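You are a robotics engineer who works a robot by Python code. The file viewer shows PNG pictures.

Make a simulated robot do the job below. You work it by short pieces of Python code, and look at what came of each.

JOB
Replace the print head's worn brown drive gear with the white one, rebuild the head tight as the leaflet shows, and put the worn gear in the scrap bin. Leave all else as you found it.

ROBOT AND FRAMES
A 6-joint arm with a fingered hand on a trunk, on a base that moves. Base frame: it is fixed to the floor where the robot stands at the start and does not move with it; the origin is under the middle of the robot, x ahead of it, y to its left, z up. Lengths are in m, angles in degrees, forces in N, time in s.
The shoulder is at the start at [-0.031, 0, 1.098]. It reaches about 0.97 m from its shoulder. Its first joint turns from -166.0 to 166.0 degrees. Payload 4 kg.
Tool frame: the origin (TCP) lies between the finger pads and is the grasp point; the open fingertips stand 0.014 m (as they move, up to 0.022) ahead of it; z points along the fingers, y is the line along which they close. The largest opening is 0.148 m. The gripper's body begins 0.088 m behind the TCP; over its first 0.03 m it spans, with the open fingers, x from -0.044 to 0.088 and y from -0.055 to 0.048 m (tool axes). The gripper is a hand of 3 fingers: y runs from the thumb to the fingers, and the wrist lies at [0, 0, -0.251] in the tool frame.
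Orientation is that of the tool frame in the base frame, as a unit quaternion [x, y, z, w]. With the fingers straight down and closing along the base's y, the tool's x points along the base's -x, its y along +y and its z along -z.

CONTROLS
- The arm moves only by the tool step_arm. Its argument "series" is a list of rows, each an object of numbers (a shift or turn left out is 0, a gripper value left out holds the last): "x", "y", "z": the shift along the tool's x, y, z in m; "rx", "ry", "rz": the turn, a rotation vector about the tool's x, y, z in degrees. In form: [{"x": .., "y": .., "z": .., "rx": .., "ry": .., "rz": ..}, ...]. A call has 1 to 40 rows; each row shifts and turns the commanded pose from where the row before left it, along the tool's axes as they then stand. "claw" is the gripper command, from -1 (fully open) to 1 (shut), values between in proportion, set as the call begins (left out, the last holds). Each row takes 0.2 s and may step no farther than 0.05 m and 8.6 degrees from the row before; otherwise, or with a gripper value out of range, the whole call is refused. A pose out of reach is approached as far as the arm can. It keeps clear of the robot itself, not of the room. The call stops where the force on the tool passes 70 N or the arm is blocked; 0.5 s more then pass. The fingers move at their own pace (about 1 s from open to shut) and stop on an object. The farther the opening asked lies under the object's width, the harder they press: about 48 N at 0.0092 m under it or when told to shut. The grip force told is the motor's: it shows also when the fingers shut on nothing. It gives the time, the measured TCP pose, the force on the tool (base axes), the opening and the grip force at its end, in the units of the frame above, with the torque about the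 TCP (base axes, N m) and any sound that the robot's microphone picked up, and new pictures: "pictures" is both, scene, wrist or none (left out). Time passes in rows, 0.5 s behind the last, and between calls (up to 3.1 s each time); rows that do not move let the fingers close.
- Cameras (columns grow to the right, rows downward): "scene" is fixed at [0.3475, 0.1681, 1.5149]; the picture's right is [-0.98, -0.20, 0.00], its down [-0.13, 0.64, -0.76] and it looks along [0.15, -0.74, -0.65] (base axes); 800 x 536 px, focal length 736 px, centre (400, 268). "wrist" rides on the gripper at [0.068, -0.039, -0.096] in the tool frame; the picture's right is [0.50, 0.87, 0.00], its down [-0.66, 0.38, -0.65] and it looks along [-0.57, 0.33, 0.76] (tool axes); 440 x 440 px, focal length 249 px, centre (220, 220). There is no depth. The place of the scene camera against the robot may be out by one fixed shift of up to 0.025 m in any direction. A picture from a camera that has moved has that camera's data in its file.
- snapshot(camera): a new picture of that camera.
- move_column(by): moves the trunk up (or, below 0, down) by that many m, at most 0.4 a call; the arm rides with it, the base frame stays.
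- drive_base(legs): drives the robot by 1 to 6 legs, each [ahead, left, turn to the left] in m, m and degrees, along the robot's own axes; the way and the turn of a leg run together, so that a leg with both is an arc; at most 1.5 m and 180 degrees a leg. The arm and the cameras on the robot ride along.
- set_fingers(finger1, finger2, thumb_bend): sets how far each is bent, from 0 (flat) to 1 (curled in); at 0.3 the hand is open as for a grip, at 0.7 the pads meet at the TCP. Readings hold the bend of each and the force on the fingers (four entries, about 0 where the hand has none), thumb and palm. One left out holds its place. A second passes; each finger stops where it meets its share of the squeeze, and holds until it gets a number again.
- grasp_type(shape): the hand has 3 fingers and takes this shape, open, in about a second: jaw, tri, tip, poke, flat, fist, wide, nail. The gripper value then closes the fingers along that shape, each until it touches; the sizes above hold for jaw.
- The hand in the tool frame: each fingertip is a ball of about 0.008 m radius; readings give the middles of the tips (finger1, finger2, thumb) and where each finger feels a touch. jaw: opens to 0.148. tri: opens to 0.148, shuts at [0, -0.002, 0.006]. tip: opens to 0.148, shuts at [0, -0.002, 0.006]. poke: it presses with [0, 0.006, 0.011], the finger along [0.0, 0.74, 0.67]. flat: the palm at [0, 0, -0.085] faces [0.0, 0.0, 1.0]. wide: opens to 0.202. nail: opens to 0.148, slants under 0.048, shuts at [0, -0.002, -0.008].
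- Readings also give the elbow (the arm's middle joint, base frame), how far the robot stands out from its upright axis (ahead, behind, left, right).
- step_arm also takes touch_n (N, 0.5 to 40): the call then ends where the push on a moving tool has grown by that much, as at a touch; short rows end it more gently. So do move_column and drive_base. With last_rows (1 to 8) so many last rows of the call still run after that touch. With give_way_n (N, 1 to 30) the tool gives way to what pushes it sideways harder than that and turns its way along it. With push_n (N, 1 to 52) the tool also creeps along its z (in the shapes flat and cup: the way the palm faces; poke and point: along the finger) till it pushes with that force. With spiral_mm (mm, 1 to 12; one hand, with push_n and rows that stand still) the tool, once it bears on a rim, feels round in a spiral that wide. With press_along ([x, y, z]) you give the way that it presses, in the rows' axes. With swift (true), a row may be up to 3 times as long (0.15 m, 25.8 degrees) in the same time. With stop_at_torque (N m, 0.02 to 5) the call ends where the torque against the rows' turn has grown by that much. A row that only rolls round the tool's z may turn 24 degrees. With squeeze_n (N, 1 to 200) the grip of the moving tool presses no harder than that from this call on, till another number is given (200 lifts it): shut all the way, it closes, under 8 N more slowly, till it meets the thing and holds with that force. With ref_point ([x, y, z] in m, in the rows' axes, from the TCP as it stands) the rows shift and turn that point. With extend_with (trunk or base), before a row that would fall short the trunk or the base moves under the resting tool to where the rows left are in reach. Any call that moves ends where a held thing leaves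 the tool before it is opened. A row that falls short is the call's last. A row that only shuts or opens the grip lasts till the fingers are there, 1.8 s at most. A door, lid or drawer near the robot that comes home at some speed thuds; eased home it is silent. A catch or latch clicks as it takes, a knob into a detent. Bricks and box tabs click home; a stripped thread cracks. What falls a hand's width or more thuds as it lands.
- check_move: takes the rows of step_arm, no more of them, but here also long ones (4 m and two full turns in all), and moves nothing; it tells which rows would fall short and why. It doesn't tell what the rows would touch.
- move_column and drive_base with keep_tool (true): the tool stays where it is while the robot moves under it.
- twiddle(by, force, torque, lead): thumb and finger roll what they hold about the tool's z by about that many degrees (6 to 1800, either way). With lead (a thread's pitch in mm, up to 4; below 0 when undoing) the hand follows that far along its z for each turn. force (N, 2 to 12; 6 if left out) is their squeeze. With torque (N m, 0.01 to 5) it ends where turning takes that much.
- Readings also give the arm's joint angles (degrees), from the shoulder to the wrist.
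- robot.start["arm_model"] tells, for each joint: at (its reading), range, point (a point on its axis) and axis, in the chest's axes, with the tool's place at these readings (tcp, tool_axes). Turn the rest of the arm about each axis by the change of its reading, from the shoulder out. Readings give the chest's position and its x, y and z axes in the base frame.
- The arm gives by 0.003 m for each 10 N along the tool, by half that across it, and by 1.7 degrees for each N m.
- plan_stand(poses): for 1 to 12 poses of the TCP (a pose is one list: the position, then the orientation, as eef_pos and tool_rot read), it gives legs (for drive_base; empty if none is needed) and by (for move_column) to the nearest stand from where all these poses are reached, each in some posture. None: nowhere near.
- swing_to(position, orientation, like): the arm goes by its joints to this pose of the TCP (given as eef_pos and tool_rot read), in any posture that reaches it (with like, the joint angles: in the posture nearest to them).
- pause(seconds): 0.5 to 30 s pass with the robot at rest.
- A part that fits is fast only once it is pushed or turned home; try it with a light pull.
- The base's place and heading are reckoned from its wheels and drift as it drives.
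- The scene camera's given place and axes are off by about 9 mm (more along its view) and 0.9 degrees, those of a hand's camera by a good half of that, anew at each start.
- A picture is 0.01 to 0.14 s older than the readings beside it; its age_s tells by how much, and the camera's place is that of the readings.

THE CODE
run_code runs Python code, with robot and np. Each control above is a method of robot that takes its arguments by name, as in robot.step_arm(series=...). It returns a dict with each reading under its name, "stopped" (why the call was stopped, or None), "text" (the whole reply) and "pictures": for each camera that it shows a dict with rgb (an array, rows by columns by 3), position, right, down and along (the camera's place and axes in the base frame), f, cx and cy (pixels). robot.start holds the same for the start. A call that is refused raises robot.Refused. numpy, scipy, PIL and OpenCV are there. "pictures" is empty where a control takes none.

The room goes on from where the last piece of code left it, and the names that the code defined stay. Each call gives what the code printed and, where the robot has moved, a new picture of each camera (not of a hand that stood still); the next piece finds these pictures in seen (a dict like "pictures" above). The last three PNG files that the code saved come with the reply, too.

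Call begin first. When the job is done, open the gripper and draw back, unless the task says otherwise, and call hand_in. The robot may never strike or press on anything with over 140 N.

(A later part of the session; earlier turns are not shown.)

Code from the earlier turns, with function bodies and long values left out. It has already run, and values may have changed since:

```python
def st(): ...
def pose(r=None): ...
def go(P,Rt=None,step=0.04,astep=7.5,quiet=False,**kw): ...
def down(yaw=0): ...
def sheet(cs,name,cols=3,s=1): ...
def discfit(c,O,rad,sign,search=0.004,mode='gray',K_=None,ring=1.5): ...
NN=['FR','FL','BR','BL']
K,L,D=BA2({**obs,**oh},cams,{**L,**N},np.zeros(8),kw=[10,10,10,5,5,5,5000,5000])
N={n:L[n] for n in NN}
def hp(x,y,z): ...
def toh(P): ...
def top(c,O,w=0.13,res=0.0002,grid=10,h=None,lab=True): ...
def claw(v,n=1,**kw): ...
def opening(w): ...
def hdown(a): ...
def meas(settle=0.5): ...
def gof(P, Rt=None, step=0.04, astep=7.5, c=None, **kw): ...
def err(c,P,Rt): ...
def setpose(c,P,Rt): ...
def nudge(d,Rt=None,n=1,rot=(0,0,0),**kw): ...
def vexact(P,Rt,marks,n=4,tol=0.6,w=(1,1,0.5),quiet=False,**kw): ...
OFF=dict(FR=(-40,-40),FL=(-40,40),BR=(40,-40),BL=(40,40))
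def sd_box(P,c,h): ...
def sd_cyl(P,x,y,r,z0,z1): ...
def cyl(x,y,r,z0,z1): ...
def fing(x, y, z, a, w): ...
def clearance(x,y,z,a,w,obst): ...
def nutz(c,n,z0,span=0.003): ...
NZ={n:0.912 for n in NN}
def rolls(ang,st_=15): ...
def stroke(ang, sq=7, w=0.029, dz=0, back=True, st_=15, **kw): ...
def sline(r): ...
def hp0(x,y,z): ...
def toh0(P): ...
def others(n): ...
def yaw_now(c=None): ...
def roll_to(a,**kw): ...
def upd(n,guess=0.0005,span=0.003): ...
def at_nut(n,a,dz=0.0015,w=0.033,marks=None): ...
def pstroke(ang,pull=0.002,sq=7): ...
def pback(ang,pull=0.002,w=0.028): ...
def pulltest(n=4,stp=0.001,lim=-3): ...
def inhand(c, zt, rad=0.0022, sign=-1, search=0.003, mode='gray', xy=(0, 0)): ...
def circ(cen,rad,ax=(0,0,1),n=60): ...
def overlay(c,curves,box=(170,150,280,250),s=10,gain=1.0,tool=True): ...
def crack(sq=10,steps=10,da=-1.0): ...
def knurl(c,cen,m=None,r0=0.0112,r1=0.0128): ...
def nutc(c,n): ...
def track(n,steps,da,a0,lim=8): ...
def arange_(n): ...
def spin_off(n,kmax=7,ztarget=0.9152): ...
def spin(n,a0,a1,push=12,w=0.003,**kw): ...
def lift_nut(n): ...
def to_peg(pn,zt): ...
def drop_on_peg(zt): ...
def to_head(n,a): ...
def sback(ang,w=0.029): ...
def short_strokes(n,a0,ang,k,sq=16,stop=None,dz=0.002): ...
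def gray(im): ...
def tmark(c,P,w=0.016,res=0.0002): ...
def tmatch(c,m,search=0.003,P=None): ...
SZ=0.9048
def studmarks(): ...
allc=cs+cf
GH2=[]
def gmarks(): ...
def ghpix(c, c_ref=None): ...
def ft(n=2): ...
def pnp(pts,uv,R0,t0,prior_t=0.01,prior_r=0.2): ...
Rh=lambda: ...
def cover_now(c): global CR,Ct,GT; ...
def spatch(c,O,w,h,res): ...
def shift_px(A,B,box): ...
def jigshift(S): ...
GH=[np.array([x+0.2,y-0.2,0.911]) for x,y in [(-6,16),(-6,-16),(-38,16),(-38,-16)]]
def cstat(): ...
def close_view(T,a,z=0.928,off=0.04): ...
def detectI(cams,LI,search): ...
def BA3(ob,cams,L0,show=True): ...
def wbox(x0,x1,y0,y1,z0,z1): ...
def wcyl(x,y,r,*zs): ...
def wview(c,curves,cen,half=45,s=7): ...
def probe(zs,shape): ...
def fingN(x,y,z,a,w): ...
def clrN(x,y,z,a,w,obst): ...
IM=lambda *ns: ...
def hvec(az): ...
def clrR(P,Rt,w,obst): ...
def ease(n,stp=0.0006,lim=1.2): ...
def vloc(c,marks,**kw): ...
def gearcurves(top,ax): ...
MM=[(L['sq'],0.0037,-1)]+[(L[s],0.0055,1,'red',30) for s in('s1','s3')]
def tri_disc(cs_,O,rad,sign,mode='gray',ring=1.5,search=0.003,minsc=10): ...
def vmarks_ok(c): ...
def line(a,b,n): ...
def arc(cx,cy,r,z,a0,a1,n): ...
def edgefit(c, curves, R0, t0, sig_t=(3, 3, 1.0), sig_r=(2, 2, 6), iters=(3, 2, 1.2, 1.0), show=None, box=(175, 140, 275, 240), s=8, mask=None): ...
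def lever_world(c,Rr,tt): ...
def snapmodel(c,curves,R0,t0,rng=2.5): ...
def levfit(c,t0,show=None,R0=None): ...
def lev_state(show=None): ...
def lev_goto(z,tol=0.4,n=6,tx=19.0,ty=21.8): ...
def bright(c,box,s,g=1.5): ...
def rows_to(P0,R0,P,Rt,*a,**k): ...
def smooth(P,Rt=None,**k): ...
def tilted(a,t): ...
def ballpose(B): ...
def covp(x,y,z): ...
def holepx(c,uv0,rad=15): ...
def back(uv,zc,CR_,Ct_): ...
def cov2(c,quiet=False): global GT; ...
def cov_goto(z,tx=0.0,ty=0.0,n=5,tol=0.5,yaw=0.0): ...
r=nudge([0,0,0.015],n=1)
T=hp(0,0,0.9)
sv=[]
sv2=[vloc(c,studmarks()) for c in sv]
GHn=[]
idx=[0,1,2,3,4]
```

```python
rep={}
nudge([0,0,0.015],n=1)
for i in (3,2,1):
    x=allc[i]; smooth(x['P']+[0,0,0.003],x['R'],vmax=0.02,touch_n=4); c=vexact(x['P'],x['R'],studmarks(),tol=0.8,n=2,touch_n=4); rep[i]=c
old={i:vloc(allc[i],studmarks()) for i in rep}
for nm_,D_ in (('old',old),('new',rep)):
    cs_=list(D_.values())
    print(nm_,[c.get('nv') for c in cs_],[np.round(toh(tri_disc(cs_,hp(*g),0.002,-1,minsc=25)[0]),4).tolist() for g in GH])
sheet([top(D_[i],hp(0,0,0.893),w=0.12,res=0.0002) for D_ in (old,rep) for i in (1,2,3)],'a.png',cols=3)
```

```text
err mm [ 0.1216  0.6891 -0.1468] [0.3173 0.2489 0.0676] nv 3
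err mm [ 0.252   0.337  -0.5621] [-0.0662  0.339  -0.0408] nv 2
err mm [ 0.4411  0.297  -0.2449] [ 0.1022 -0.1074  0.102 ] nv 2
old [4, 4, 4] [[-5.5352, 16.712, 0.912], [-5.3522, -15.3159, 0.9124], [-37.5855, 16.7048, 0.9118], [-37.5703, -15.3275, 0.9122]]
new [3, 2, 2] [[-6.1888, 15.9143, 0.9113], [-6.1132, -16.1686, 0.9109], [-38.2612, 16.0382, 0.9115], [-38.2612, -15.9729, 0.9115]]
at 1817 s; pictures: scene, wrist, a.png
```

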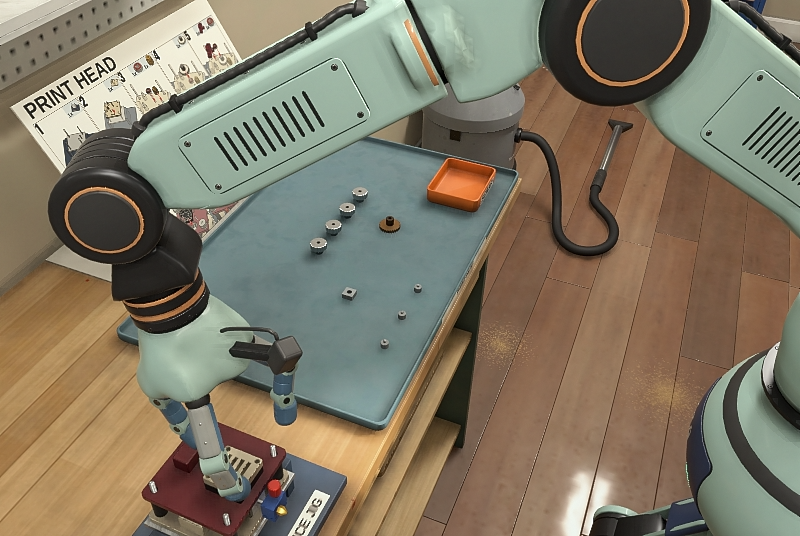

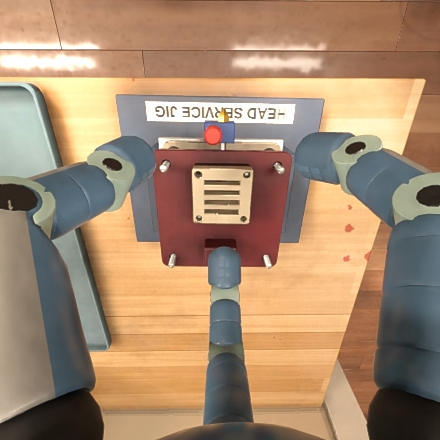

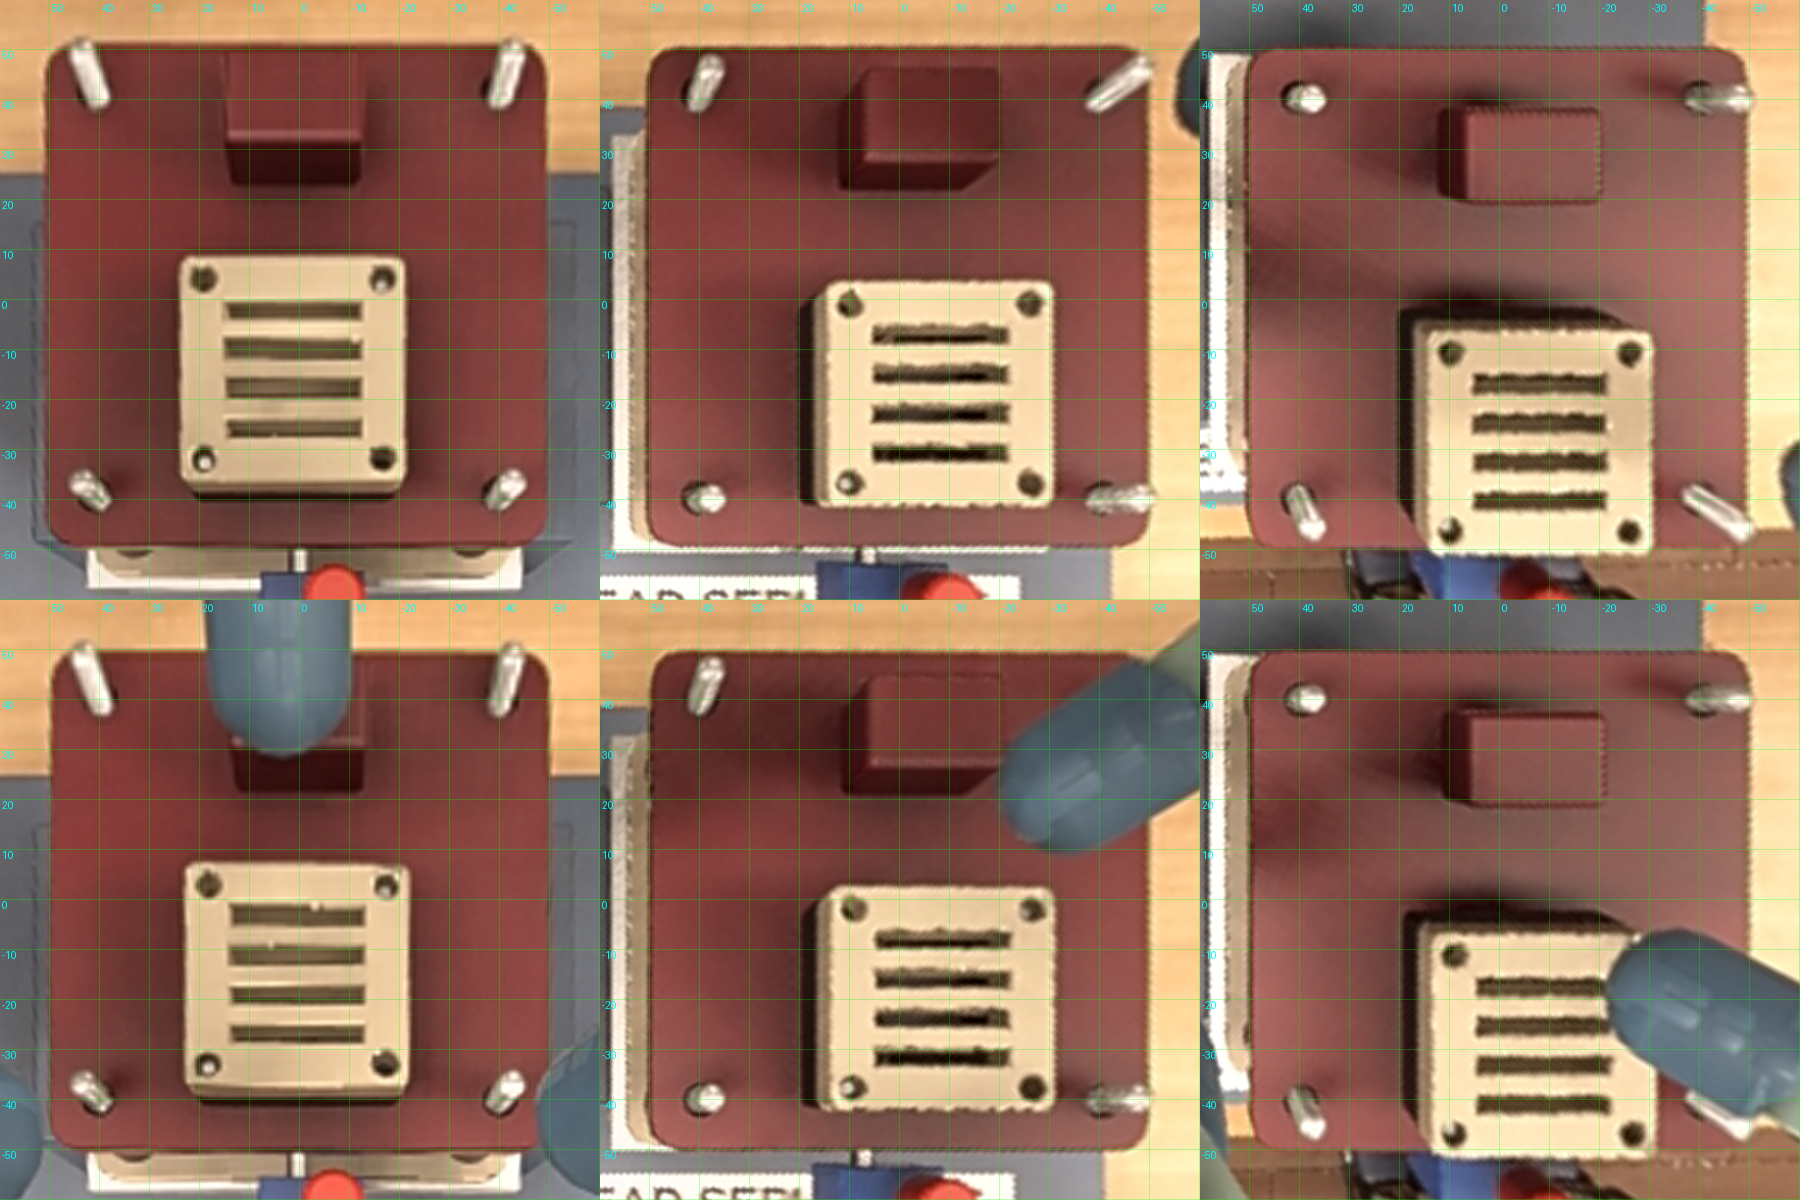

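```python
GH=[np.array(g) for g in ((-6.25,16.0,0.9112),(-6.25,-16.05,0.9112),(-38.3,16.1,0.9112),(-38.3,-15.95,0.9112))]
print({k:np.round(L[k],4) for k in ('p1','p2','p3','p4')},NZ)
ZN=0.8025
def over_nut(pn):
    Rt=down(-131); P=np.r_[L[pn][:2],ZN]
    if pose()[0][2]<0.955: nudge([0,0,0.96-pose()[0][2]],n=3)
    go([0.60,-0.45,0.965],down(-100),quiet=True,claw=opening(0.034),squeeze_n=7)
    go(P+[0,0,0.05],Rt,quiet=True)
    c=vloc(meas(),MM); o=discfit(c,P,0.0022,-1,search=0.003); print(pn,'nv',c.get('nv'),np.round((o[1]-P)*1000,1),o[2])
    P=o[1]; mk=MM+[(P,0.0022,-1)]
    c=vexact(P+[0,0,0.02],Rt,mk,tol=0.9,n=2,step=0.015,touch_n=4)
    r=gof(P+[0,0,0.0012],Rt,c=c,step=0.005,touch_n=3)
    if r['stopped']: print(sline(r))
    c=vexact(P+[0,0,0.0012],Rt,mk,tol=0.6,n=3,step=0.003,touch_n=3); print(inhand(c,0.0012),st()['finger forces'])
    return c
c=over_nut('p1')
sheet([bright(x,(135,105,315,285),4) for x in (c,)],'a.png',cols=1)
```

```text
{'p1': array([ 0.6361, -0.6688,  0.7918]), 'p2': array([ 0.627 , -0.7179,  0.7919]), 'p3': array([ 0.618 , -0.7674,  0.7916]), 'p4': array([ 0.6089, -0.8163,  0.7921])} {'FR': None, 'FL': None, 'BR': None, 'BL': None}
p1 nv None [ 0.6 -0.4  0. ] 121.237656
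err mm [-0.0674 -0.641  -1.681 ] [-0.0959  0.2009 -0.0886] nv 1
STOP stopped in row 1: the force on the tool changed by as much as was asked; the commanded pose now lies on the row's line, as far along as the tool got
err mm [0.8424 1.5895 1.6716] [-0.182   0.0492 -0.1278] nv 1
(array([-0.0006, -0.0003,  0.0012]), np.float32(137.17383)) [0.0, 4.5, 0.0, 0.0, 0.0, 0.0]
at 1829 s; pictures: scene, wrist, a.png
```

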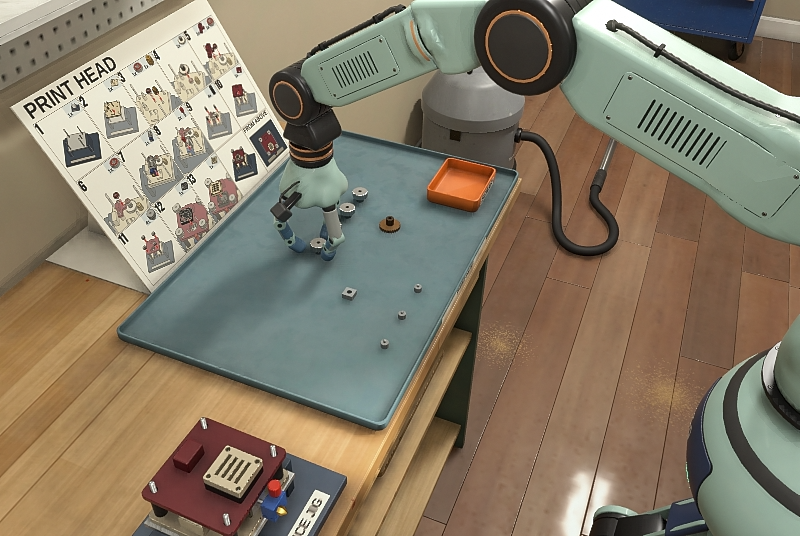

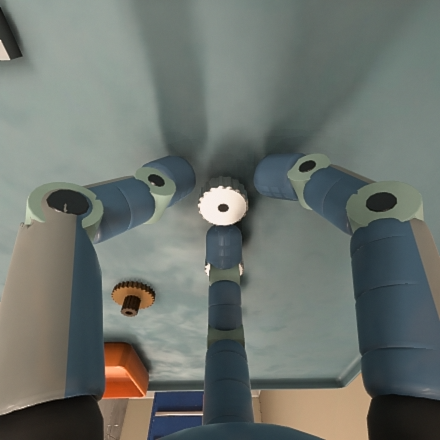

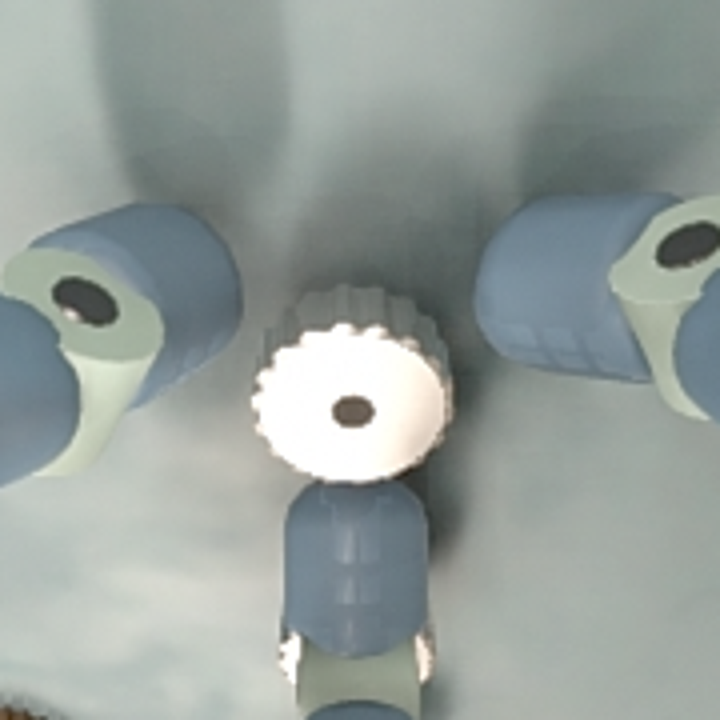

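```python
r=nudge([0,0,0.03],n=6); print(sline(r))
RN=down(-71)
def grab_pos(pn):
    Rt=RN; P=np.r_[L[pn][:2],ZN]
    go(P+[0,0,0.04],Rt,quiet=True,claw=opening(0.033),squeeze_n=7)
    c=vloc(meas(),MM); o=discfit(c,P,0.0022,-1,search=0.003); print(pn,'nv',c.get('nv'),np.round((o[1]-P)*1000,1),o[2])
    P=o[1]; mk=[(P,0.0022,-1)]
    c=vexact(P+[0,0,0.018],Rt,mk,tol=0.9,n=2,step=0.012,touch_n=4)
    r=gof(P+[0,0,0.0012],Rt,c=c,step=0.004,touch_n=3)
    if r['stopped']: print(sline(r))
    c=vexact(P+[0,0,0.0012],Rt,mk,tol=0.6,n=3,step=0.003,touch_n=3); print(inhand(c,0.0012),st()['finger forces'])
    return c
c=grab_pos('p1')
sheet([bright(x,(40,105,400,345),3) for x in (c,)],'a.png',cols=1)
```

```text
F[-0.6, 0.8, 0.6] Tz0.03 op0.0340 ff[0.1, 0.0, 0.0] J7 17.6 
p1 nv None [-0.  0.  0.] 61.329903
err mm [-0.2308  0.6958  0.9273] [ 0.092  -0.0532 -0.102 ] nv 1
err mm [ 0.3353 -0.1419 -0.1095] [-0.2992  0.191  -0.0407] nv 1
(array([ 0.0002, -0.0002,  0.0012]), np.float32(62.591045)) [0.1, 0.0, 0.0, 0.1, 0.0, 0.0]
at 1841 s; pictures: scene, wrist, a.png
```

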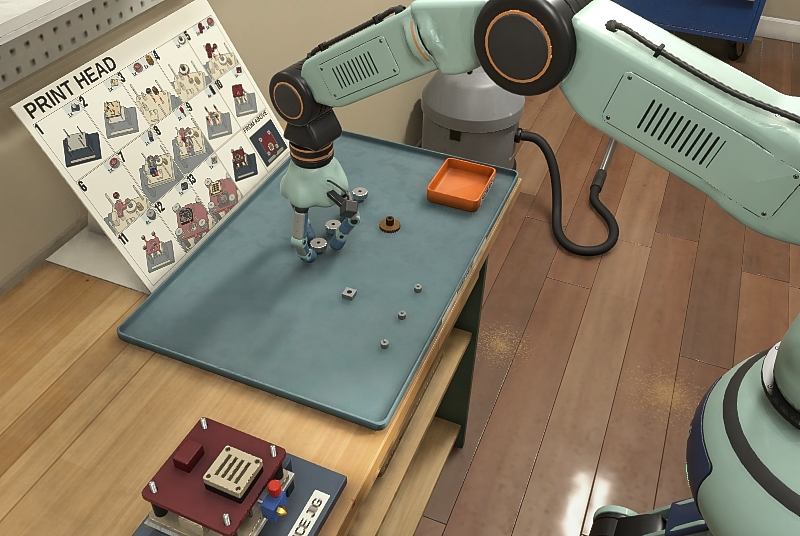

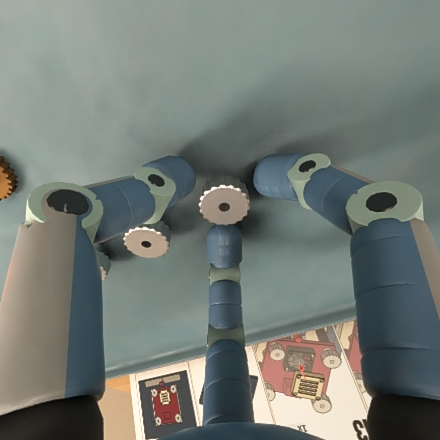

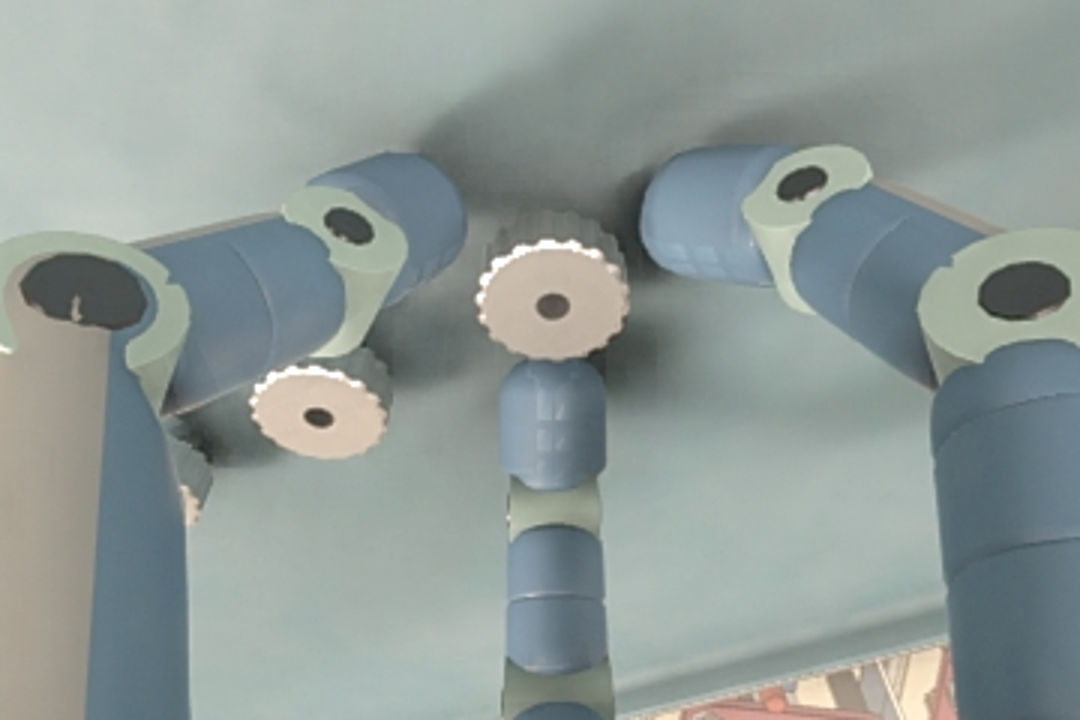

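```python
def take_nut():
    r=claw(1,3,squeeze_n=7); print('grip',sline(r),r['mean force'])
    c=meas(); zt=c['P'][2]-ZN; h0=inhand(c,zt)
    r=nudge([0,0,0.014],n=7,touch_n=4); print(sline(r)); assert not r['stopped']
    r=nudge([0,0,0.03],n=3); c=meas(); print('zt',round(zt,4),h0,inhand(c,zt),sline(r)); assert r['opening']>0.015
    return zt,c
def over_stud(n,a,zt):
    P0=pose()[0]
    smooth(np.r_[P0[:2],0.93],None,vmax=0.03)
    smooth([0.60,-0.42,0.97],hdown((a+yaw_now())/2),vmax=0.035)
    Rt=hdown(a); r=smooth(np.r_[N[n][:2],0.95],Rt,vmax=0.03); assert r['opening']>0.015
    mk=others(n); c=vloc(meas(),mk); h=inhand(c,zt); print(h,c.get('nv'))
    tgt=lambda h,dz: np.r_[N[n][:2],0.906+dz]-Rt.apply([h[0],h[1],zt+0.019])
    c=vexact(tgt(h[0],0.004),Rt,mk,tol=0.7,n=2,step=0.006,touch_n=3)
    for i in range(4):
        h=inhand(c,zt)[0]; P=tgt(h,0.0025); e=err(c,P,Rt)[0]; print(h,e,c.get('nv'))
        if np.linalg.norm(e[:2])<0.55 or i==3: break
        gof(P,Rt,c=c,touch_n=3); c=vloc(meas(),mk)
    return c
zt,c0=take_nut()
c=over_stud('BR',15,zt)
sheet([bright(x,(135,105,315,285),4) for x in (c0,c)],'a.png',cols=2)
```

```text
grip F[-0.3, -0.5, 0.3] Tz0.02 op0.0208 ff[6.0, 6.5, 6.4] J7 -42.2  [-0.25, -0.06, -0.01]
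F[-0.6, -0.7, 0.4] Tz-0.01 op0.0206 ff[5.2, 6.7, 6.7] J7 -42.1 
zt 0.0011 (array([-0.0004, -0.0003,  0.0011]), np.float32(59.186806)) (array([-0.0001, -0.0005,  0.0011]), np.float32(65.37268)) F[0.3, 0.6, -0.6] Tz-0.01 op0.0207 ff[5.3, 6.2, 6.8] J7 -42.8 
(array([-0.0003, -0.0006,  0.0011]), np.float32(64.08103)) 4
err mm [ 0.9849 -1.1172  0.4418] [-0.061  -0.0429 -0.0077] nv 3
[ 0.     -0.0003  0.0011] [ 0.634  -0.8106  1.9418] 3
[ 0.     -0.0004  0.0011] [-0.49    0.537  -1.2037] 2
[-0.     -0.0004  0.0011] [ 0.7087 -0.1521 -0.5215] 2
[ 0.0003 -0.0007  0.0011] [-0.6338 -0.8135 -0.353 ] 2
at 1859 s; pictures: scene, wrist, a.png
```

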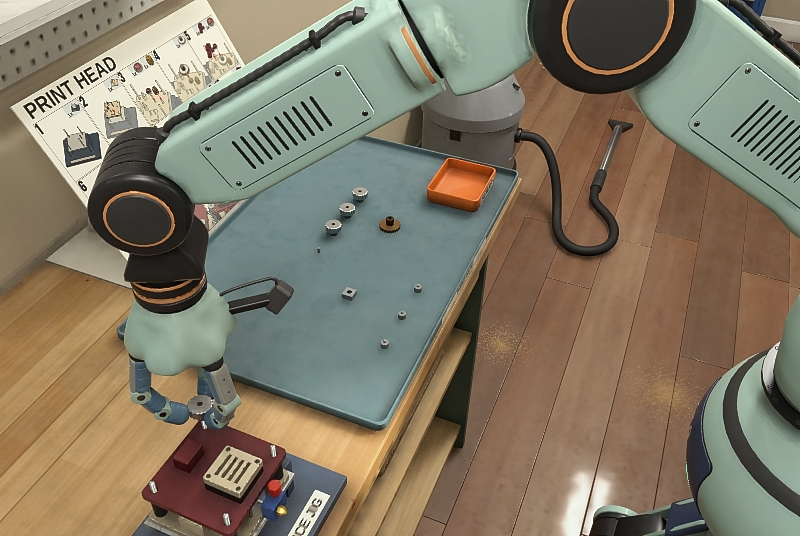

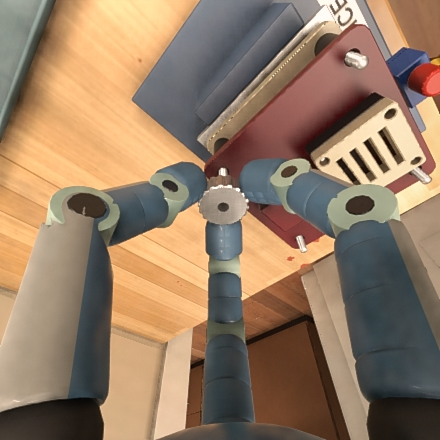

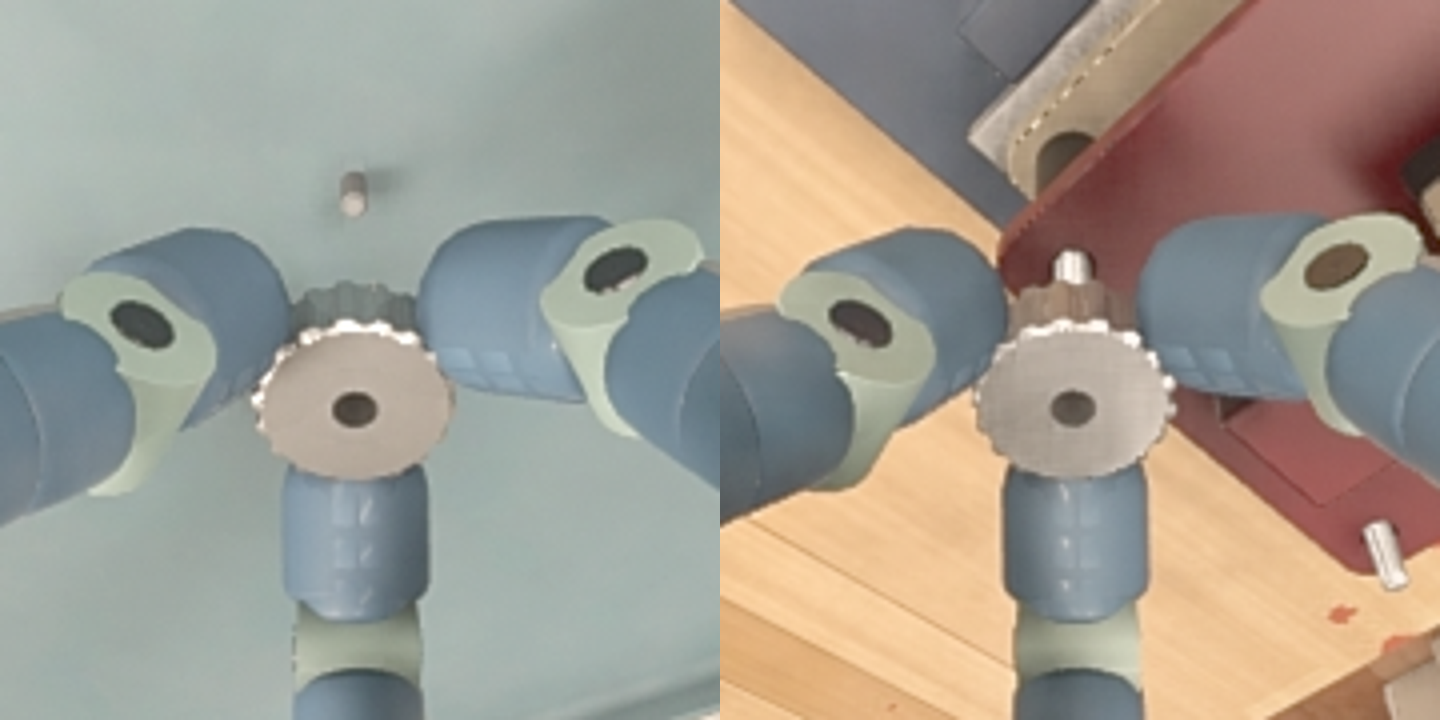

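```python
r=nudge([0.0003,0.0004,-0.002],n=2,touch_n=3)
r=nudge([0,0,-0.012],n=12,touch_n=3); print(sline(r))
c=vloc(meas(),others('BR')); print(toh(c['P']),c['P'][2]-zt,st()['mean force'],inhand(c,zt),nutz(c,'BR',0.9154,0.008))
sheet([bright(x,(135,105,315,285),4) for x in (c,)],'a.png',cols=1)
```

```text
F[0.1, -1.5, -0.6] Tz-0.01 op0.0206 ff[4.5, 6.8, 7.6] J7 -75.5 
[ 39.6639 -39.5315   0.9162] 0.9151592839199961 [0.2, -1.2, 0.31] (array([ 0.0002, -0.0003,  0.0011]), np.float32(52.573032)) (np.float64(0.9149729865038223), np.float64(0.3622342770184987), np.float32(54.639885))
at 1863 s; pictures: scene, wrist, a.png
```

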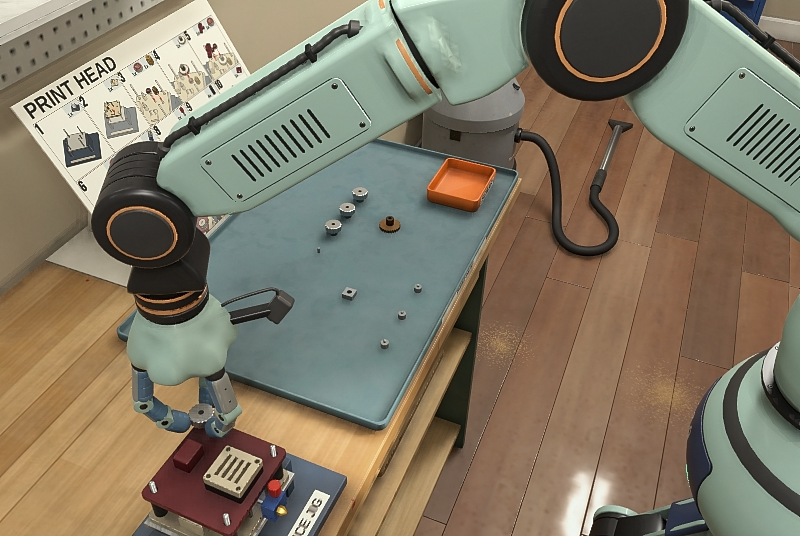

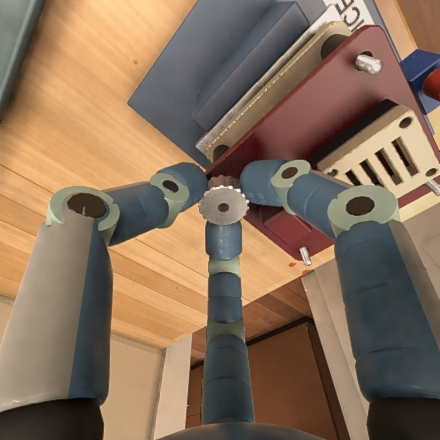

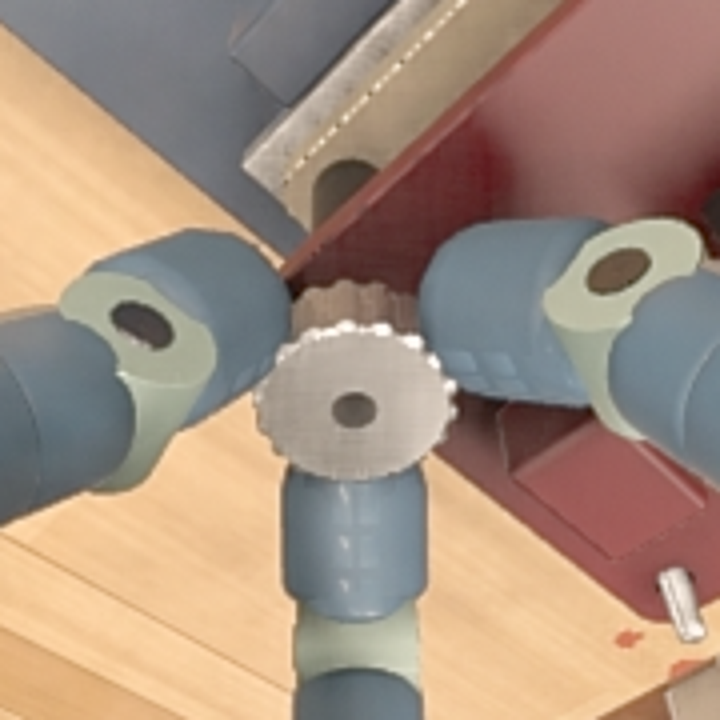

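```python
def let_go(n):
    ease(4,stp=0.0006,lim=1.0)
    r=claw(opening(0.029),2); NZ[n]=0.9152; upd(n,guess=0,span=0.002)
    r=nudge([0,0,0.02],n=4,touch_n=4); print(sline(r))
let_go('BR')
a0,a1=arange_('BR'); print(a0,a1)
print(NZ)
r=spin('BR',a1,a0); upd('BR',guess=-0.0005)
```

```text
[0.6214, -0.2493, 0.9163] [0.58, -2.52, 2.09] [4.2, 6.8, 8.6]
nut BR (np.float64(0.9149799067539724), np.float64(0.3459338678568801), np.float32(56.36494)) nv 1
F[-0.8, 0.4, -0.1] Tz-0.01 op0.0271 ff[0.1, 0.0, 0.1] J7 -75.5 
-220.60000000000002 99.39999999999999
{'FR': None, 'FL': None, 'BR': np.float64(0.9149799067539724), 'BL': None}
spin BR [ 0.5  0.1 -0.5] [0.6224, -0.2507, 0.9311] F[0.8, -2.5, 10.8] Tz0.01 op0.0038 ff[2.3, 3.6, 5.3] J7 159.5  [[0.0074, 0.0044, 0.0153], [-0.0061, 0.0054, 0.0152], [0.0002, -0.0102, 0.0158]]
nut BR (np.float64(0.9146114927580604), np.float64(0.18652853039662046), np.float32(132.0706)) nv 3
at 1877 s; pictures: scene, wrist
```

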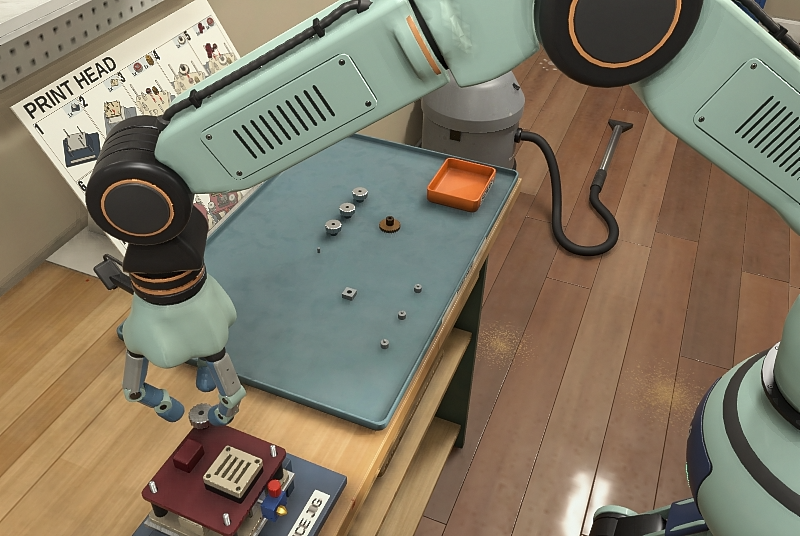

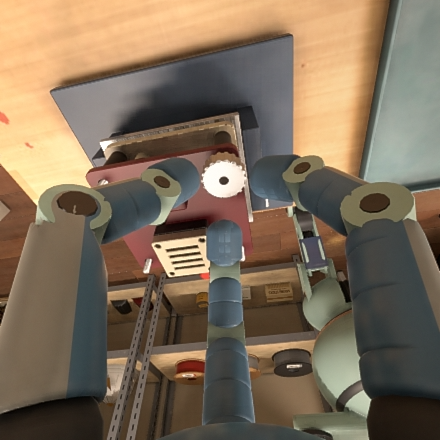

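```python
for k in range(2):
    r=spin('BR',a1,a0); upd('BR',guess=-0.0007)
```

```text
no touch [0.6215, -0.2519, 0.9281]
spin BR [-0.1 -0.6  0.6] [0.6222, -0.2499, 0.927] F[-0.7, 1.6, 10.1] Tz0.00 op0.0060 ff[0.0, 0.0, 0.0] J7 159.6  None
nut BR (np.float64(0.9134195461909367), np.float64(0.25399793221622463), np.float32(128.69038)) nv 3
spin BR [-0.2  0.5 -0.1] [0.6211, -0.2512, 0.928] F[-0.1, -1.8, 10.1] Tz0.06 op0.0019 ff[3.0, 4.8, 3.0] J7 160.1  [[0.0059, 0.0066, 0.0153], [-0.0061, 0.0035, 0.015], [0.0, -0.0121, 0.0154]]
nut BR (np.float64(0.9127905011995374), np.float64(0.11350000838366067), np.float32(133.21681)) nv 3
at 1901 s; pictures: scene, wrist
```

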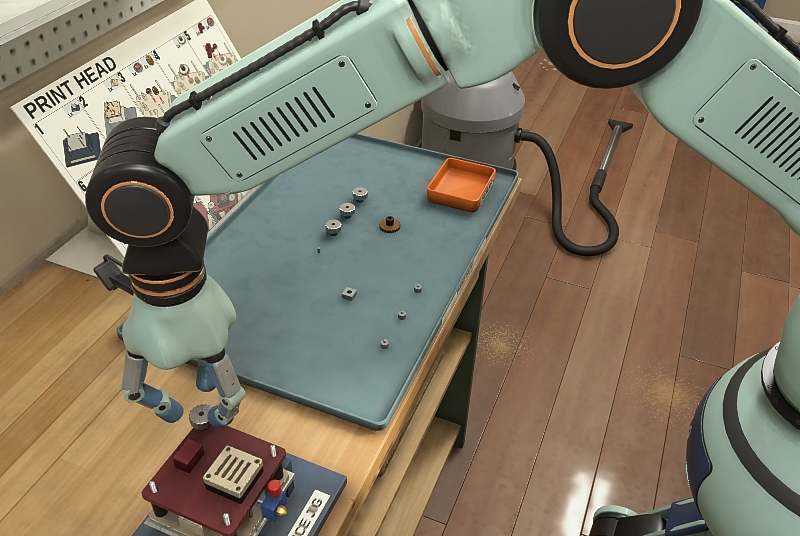

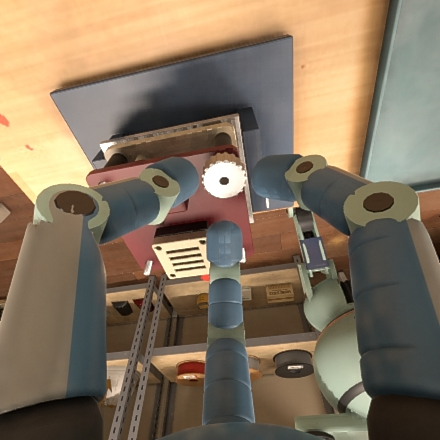

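```python
def fetch(pn):
    nudge([0,0,0.965-pose()[0][2]],n=2)
    roll_to(-60,claw=opening(0.033))
    go([0.60,-0.45,0.965],RN,quiet=True)
    go(np.r_[L[pn][:2],0.87],RN,quiet=True)
    c=grab_pos(pn); assert max(st()['finger forces'])<1.5 and np.linalg.norm(inhand(c,0.0012)[0][:2])<0.0012
    return take_nut()
zt,c0=fetch('p2')
c=over_stud('FL',-41,zt)
sheet([bright(x,(135,105,315,285),4) for x in (c0,c)],'a.png',cols=2)
```

```text
p2 nv None [ 0.8 -1.   0. ] 69.84608
err mm [ 0.9138  0.3449 -0.7392] [ 0.0213  0.1973 -0.1799] nv 1
err mm [-0.6912  0.6079  0.5327] [0.0421 0.2127 0.3176] nv 1
(array([-0.0004,  0.0002,  0.0012]), np.float32(53.628727)) [0.1, 0.1, 0.0, 0.0, 0.1, 0.0]
grip F[-0.4, -1.0, 0.4] Tz0.01 op0.0191 ff[4.5, 5.8, 6.1] J7 -47.2  [-0.21, -0.28, 0.25]
F[-0.7, 0.4, 0.0] Tz0.02 op0.0197 ff[4.3, 5.6, 5.5] J7 -47.2 
zt 0.0009 (array([-0.0003,  0.0014,  0.0009]), np.float32(56.980732)) (array([-0.0003,  0.0014,  0.0009]), np.float32(63.552036)) F[0.6, 0.2, -0.5] Tz0.00 op0.0197 ff[4.2, 5.7, 5.5] J7 -47.2 
(array([-0.0001,  0.0012,  0.0009]), np.float32(66.39727)) 2
err mm [-0.3787  0.4037  0.2845] [-0.2059  0.2554  0.3391] nv 3
[-0.0002  0.0008  0.0009] [-0.5945  0.1571  1.7845] 3
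[-0.0001  0.0009  0.0009] [0.5247 0.5237 0.7689] 3
[-0.      0.0009  0.0009] [ 0.4279 -0.248  -1.3701] 3
at 1936 s; pictures: scene, wrist, a.png
```

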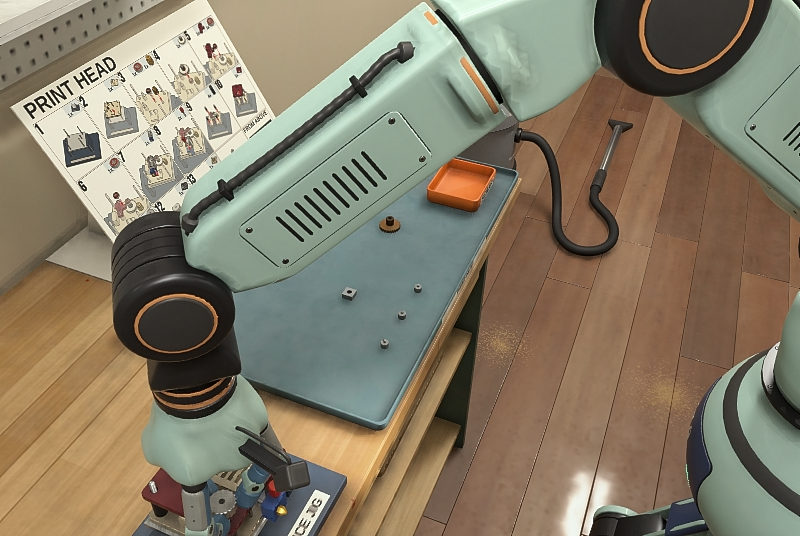

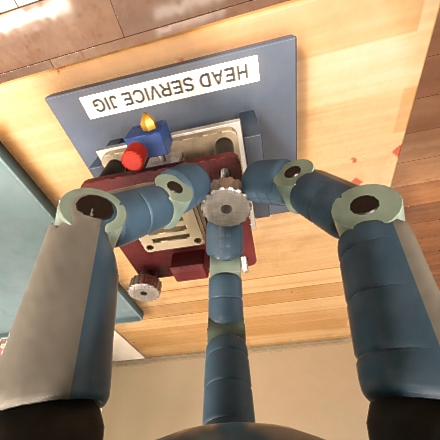

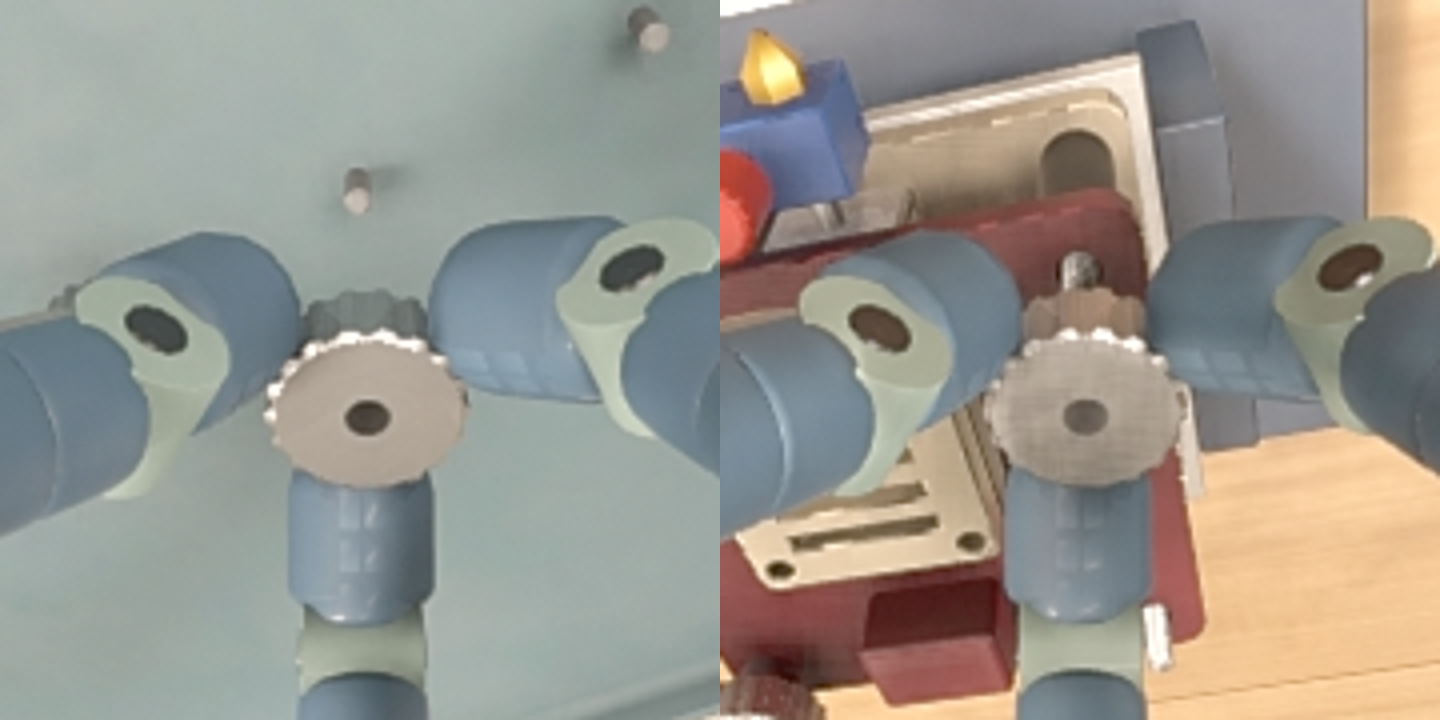

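```python
def lower_nut(n,zt):
    z=pose()[0][2]-zt
    k=int(round((z-0.9155)*1000)); r=nudge([0,0,-k/1000],n=k,touch_n=3); print(sline(r))
    c=vloc(meas(),others(n)); print(toh(c['P']),c['P'][2]-zt,st()['mean force'],inhand(c,zt),nutz(c,n,0.9154,0.008))
    return c
c=lower_nut('FL',zt)
sheet([bright(x,(135,105,315,285),4) for x in (c,)],'a.png',cols=1)
```

```text
F[-1.1, 1.6, -1.3] Tz-0.01 op0.0183 ff[5.4, 6.7, 7.3] J7 -7.7 
[-40.6942  38.6518   0.9172] 0.9163022737148804 [-0.56, 0.59, -0.45] (array([0.0007, 0.0013, 0.0009]), np.float32(40.704357)) (np.float64(0.9158894081869122), np.float64(0.1058805670803501), np.float32(41.713745))
at 1939 s; pictures: scene, wrist, a.png
```

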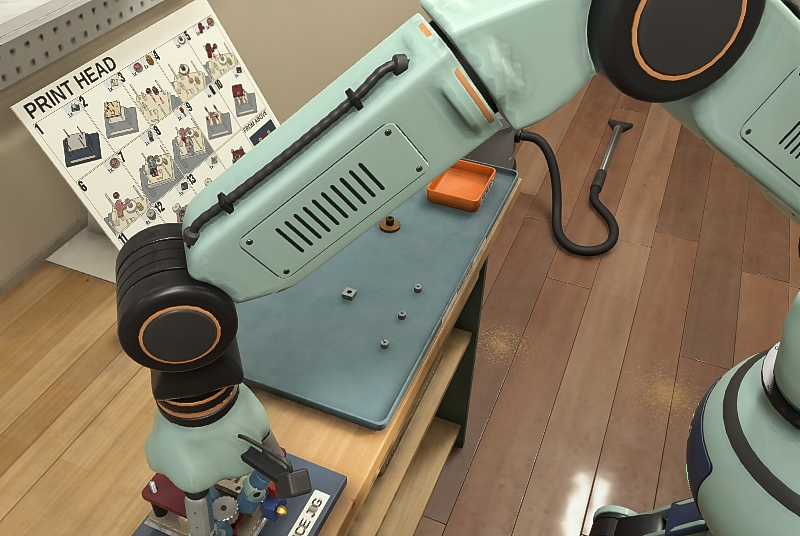

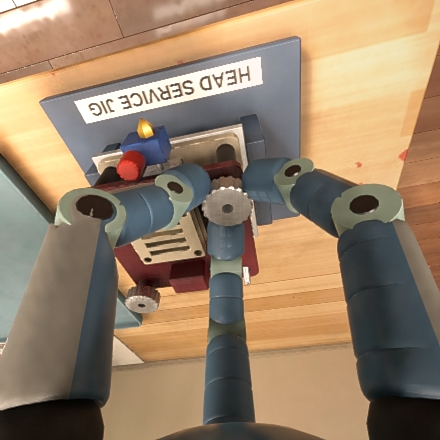

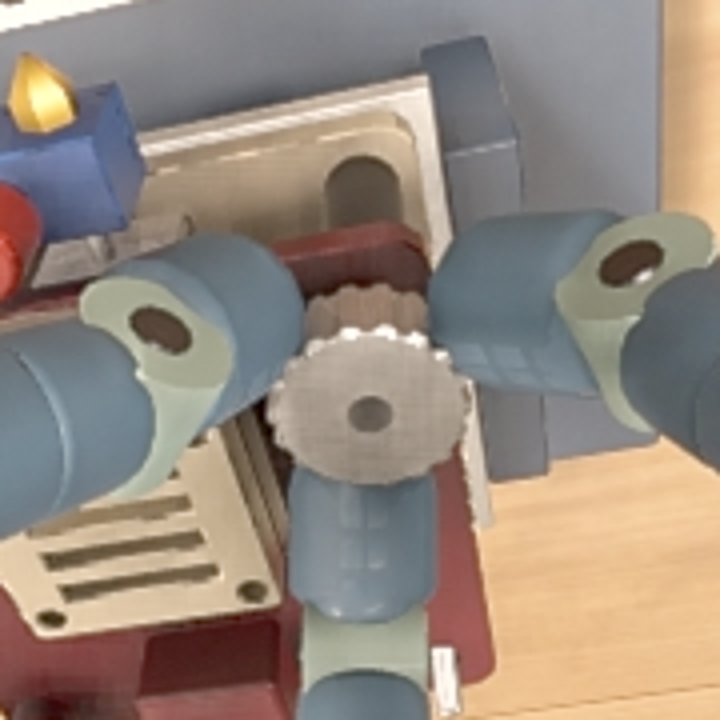

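```python
def centre_on(n,c):
    d=(N[n]-c['P']); d[2]=0
    if np.linalg.norm(d)>0.0008: nudge(d*0.8,n=2)
centre_on('FL',c); let_go('FL')
def run_down(n,zstop=0.9130,kmax=5):
    a0,a1=arange_(n); print(n,'range',a0,a1)
    for k in range(kmax):
        r=spin(n,a1,a0); upd(n,guess=-0.0006)
        if r['stopped'] or NZ[n]<zstop: break
run_down('FL')
```

```text
[0.559, -0.1575, 0.9173] [-2.49, -0.65, -0.83] [4.8, 6.1, 8.5]
[0.5592, -0.1576, 0.9157] [-3.65, -0.72, -0.34] [5.0, 5.9, 9.1]
[0.5589, -0.1577, 0.9155] [-1.87, -0.27, -0.3] [5.4, 6.7, 8.5]
[0.5591, -0.1577, 0.9152] [-2.85, -0.55, 1.13] [5.8, 6.4, 9.3]
nut FL (np.float64(0.9146913596120281), np.float64(0.1324355868528322), np.float32(45.306057)) nv 4
F[-0.3, -0.2, 0.2] Tz0.00 op0.0276 ff[0.0, 0.0, 0.1] J7 -7.9 
FL range -210.3 109.69999999999999
spin FL [-0.3 -0.1  0.2] [0.56, -0.157, 0.9304] F[-0.5, -1.0, 10.5] Tz-0.02 op0.0035 ff[1.1, 4.6, 5.7] J7 161.5  [[0.006, 0.0051, 0.0153], [-0.007, 0.0054, 0.0152], [-0.0023, -0.0097, 0.0155]]
nut FL (np.float64(0.9141091746884993), np.float64(0.3036824595872944), np.float32(125.965614)) nv 2
spin FL [-0.1 -0.   0.3] [0.5601, -0.1568, 0.9299] F[1.4, -1.7, 10.8] Tz0.02 op0.0005 ff[3.5, 1.6, 6.1] J7 161.2  [[0.0062, 0.0067, 0.015], [-0.0061, 0.006, 0.015], [-0.0011, -0.0091, 0.0148]]
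nut FL (np.float64(0.9139681295296964), np.float64(0.0259895724581648), np.float32(108.72942)) nv 2
spin FL [ 0.2 -0.   0.3] [0.5601, -0.1573, 0.9296] F[-1.6, -1.1, 12.3] Tz0.01 op0.0026 ff[2.5, 6.8, 3.3] J7 161.1  [[0.0066, 0.0046, 0.0153], [-0.0058, 0.0053, 0.0153], [-0.0003, -0.0105, 0.0147]]
nut FL (np.float64(0.9127032226062204), np.float64(0.030601948244397926), np.float32(125.24766)) nv 2
at 1981 s; pictures: scene, wrist
```

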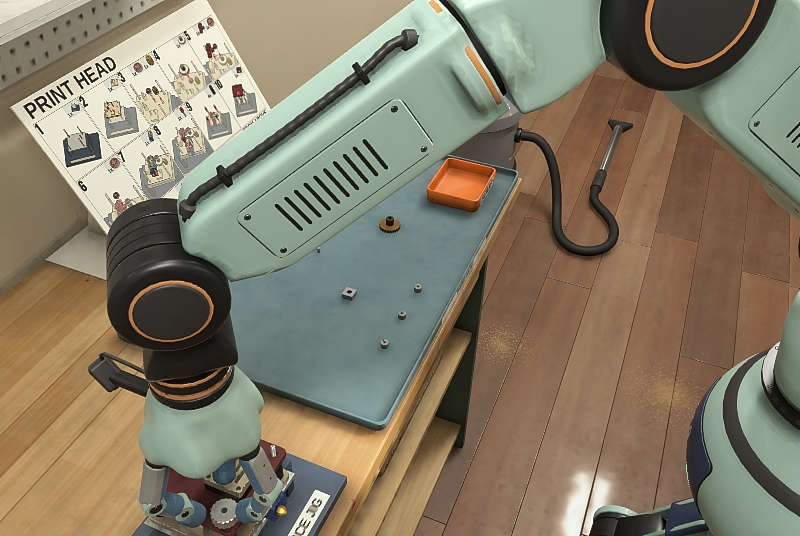

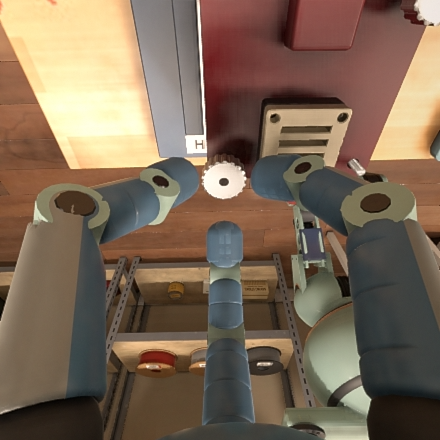

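```python
zt,c0=fetch('p3')
c1=over_stud('BL',-75,zt)
c=lower_nut('BL',zt)
sheet([bright(x,(135,105,315,285),4) for x in (c1,c)],'a.png',cols=2)
```

```text
p3 nv None [0.5 0.2 0. ] 68.92305
err mm [-0.9722 -0.841   1.4196] [ 0.3876  0.4063 -0.0725] nv 1
err mm [-0.168   0.0917 -0.4412] [ 0.0145 -0.1286  0.4127] nv 1
(array([-0.0005,  0.0003,  0.0012]), np.float32(64.2593)) [0.1, 0.0, 0.1, 0.0, 0.1, 0.0]
grip F[-0.8, 0.0, -1.0] Tz0.00 op0.0188 ff[6.5, 5.9, 7.1] J7 -51.4  [0.0, 0.06, -0.08]
F[-0.3, 0.4, -0.3] Tz0.00 op0.0186 ff[6.8, 6.2, 7.2] J7 -51.4 
zt 0.0006 (array([-0.0005,  0.0012,  0.0006]), np.float32(62.318016)) (array([-0.0004,  0.0012,  0.0006]), np.float32(65.27322)) F[-0.5, 0.2, 0.1] Tz0.00 op0.0186 ff[6.8, 6.3, 7.2] J7 -51.4 
(array([-0.0007,  0.0011,  0.0006]), np.float32(65.469925)) 6
err mm [-0.6703  0.2591  0.1536] [-0.3077  0.177  -0.056 ] nv 5
[-0.001   0.0008  0.0006] [-0.8956 -0.0449  1.6536] 5
[-0.0009  0.0009  0.0006] [-0.261  -0.1838  0.6782] 5
F[-0.7, -0.3, -0.4] Tz-0.01 op0.0195 ff[6.8, 5.5, 7.3] J7 20.3 
[39.4538 40.6077  0.9161] 0.9154483808992301 [-0.12, -0.19, -0.51] (array([-0.001 ,  0.0008,  0.0006]), np.float32(60.779915)) (np.float64(0.9160337914258496), np.float64(0.32908451432321795), np.float32(65.360054))
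at 2017 s; pictures: scene, wrist, a.png
```

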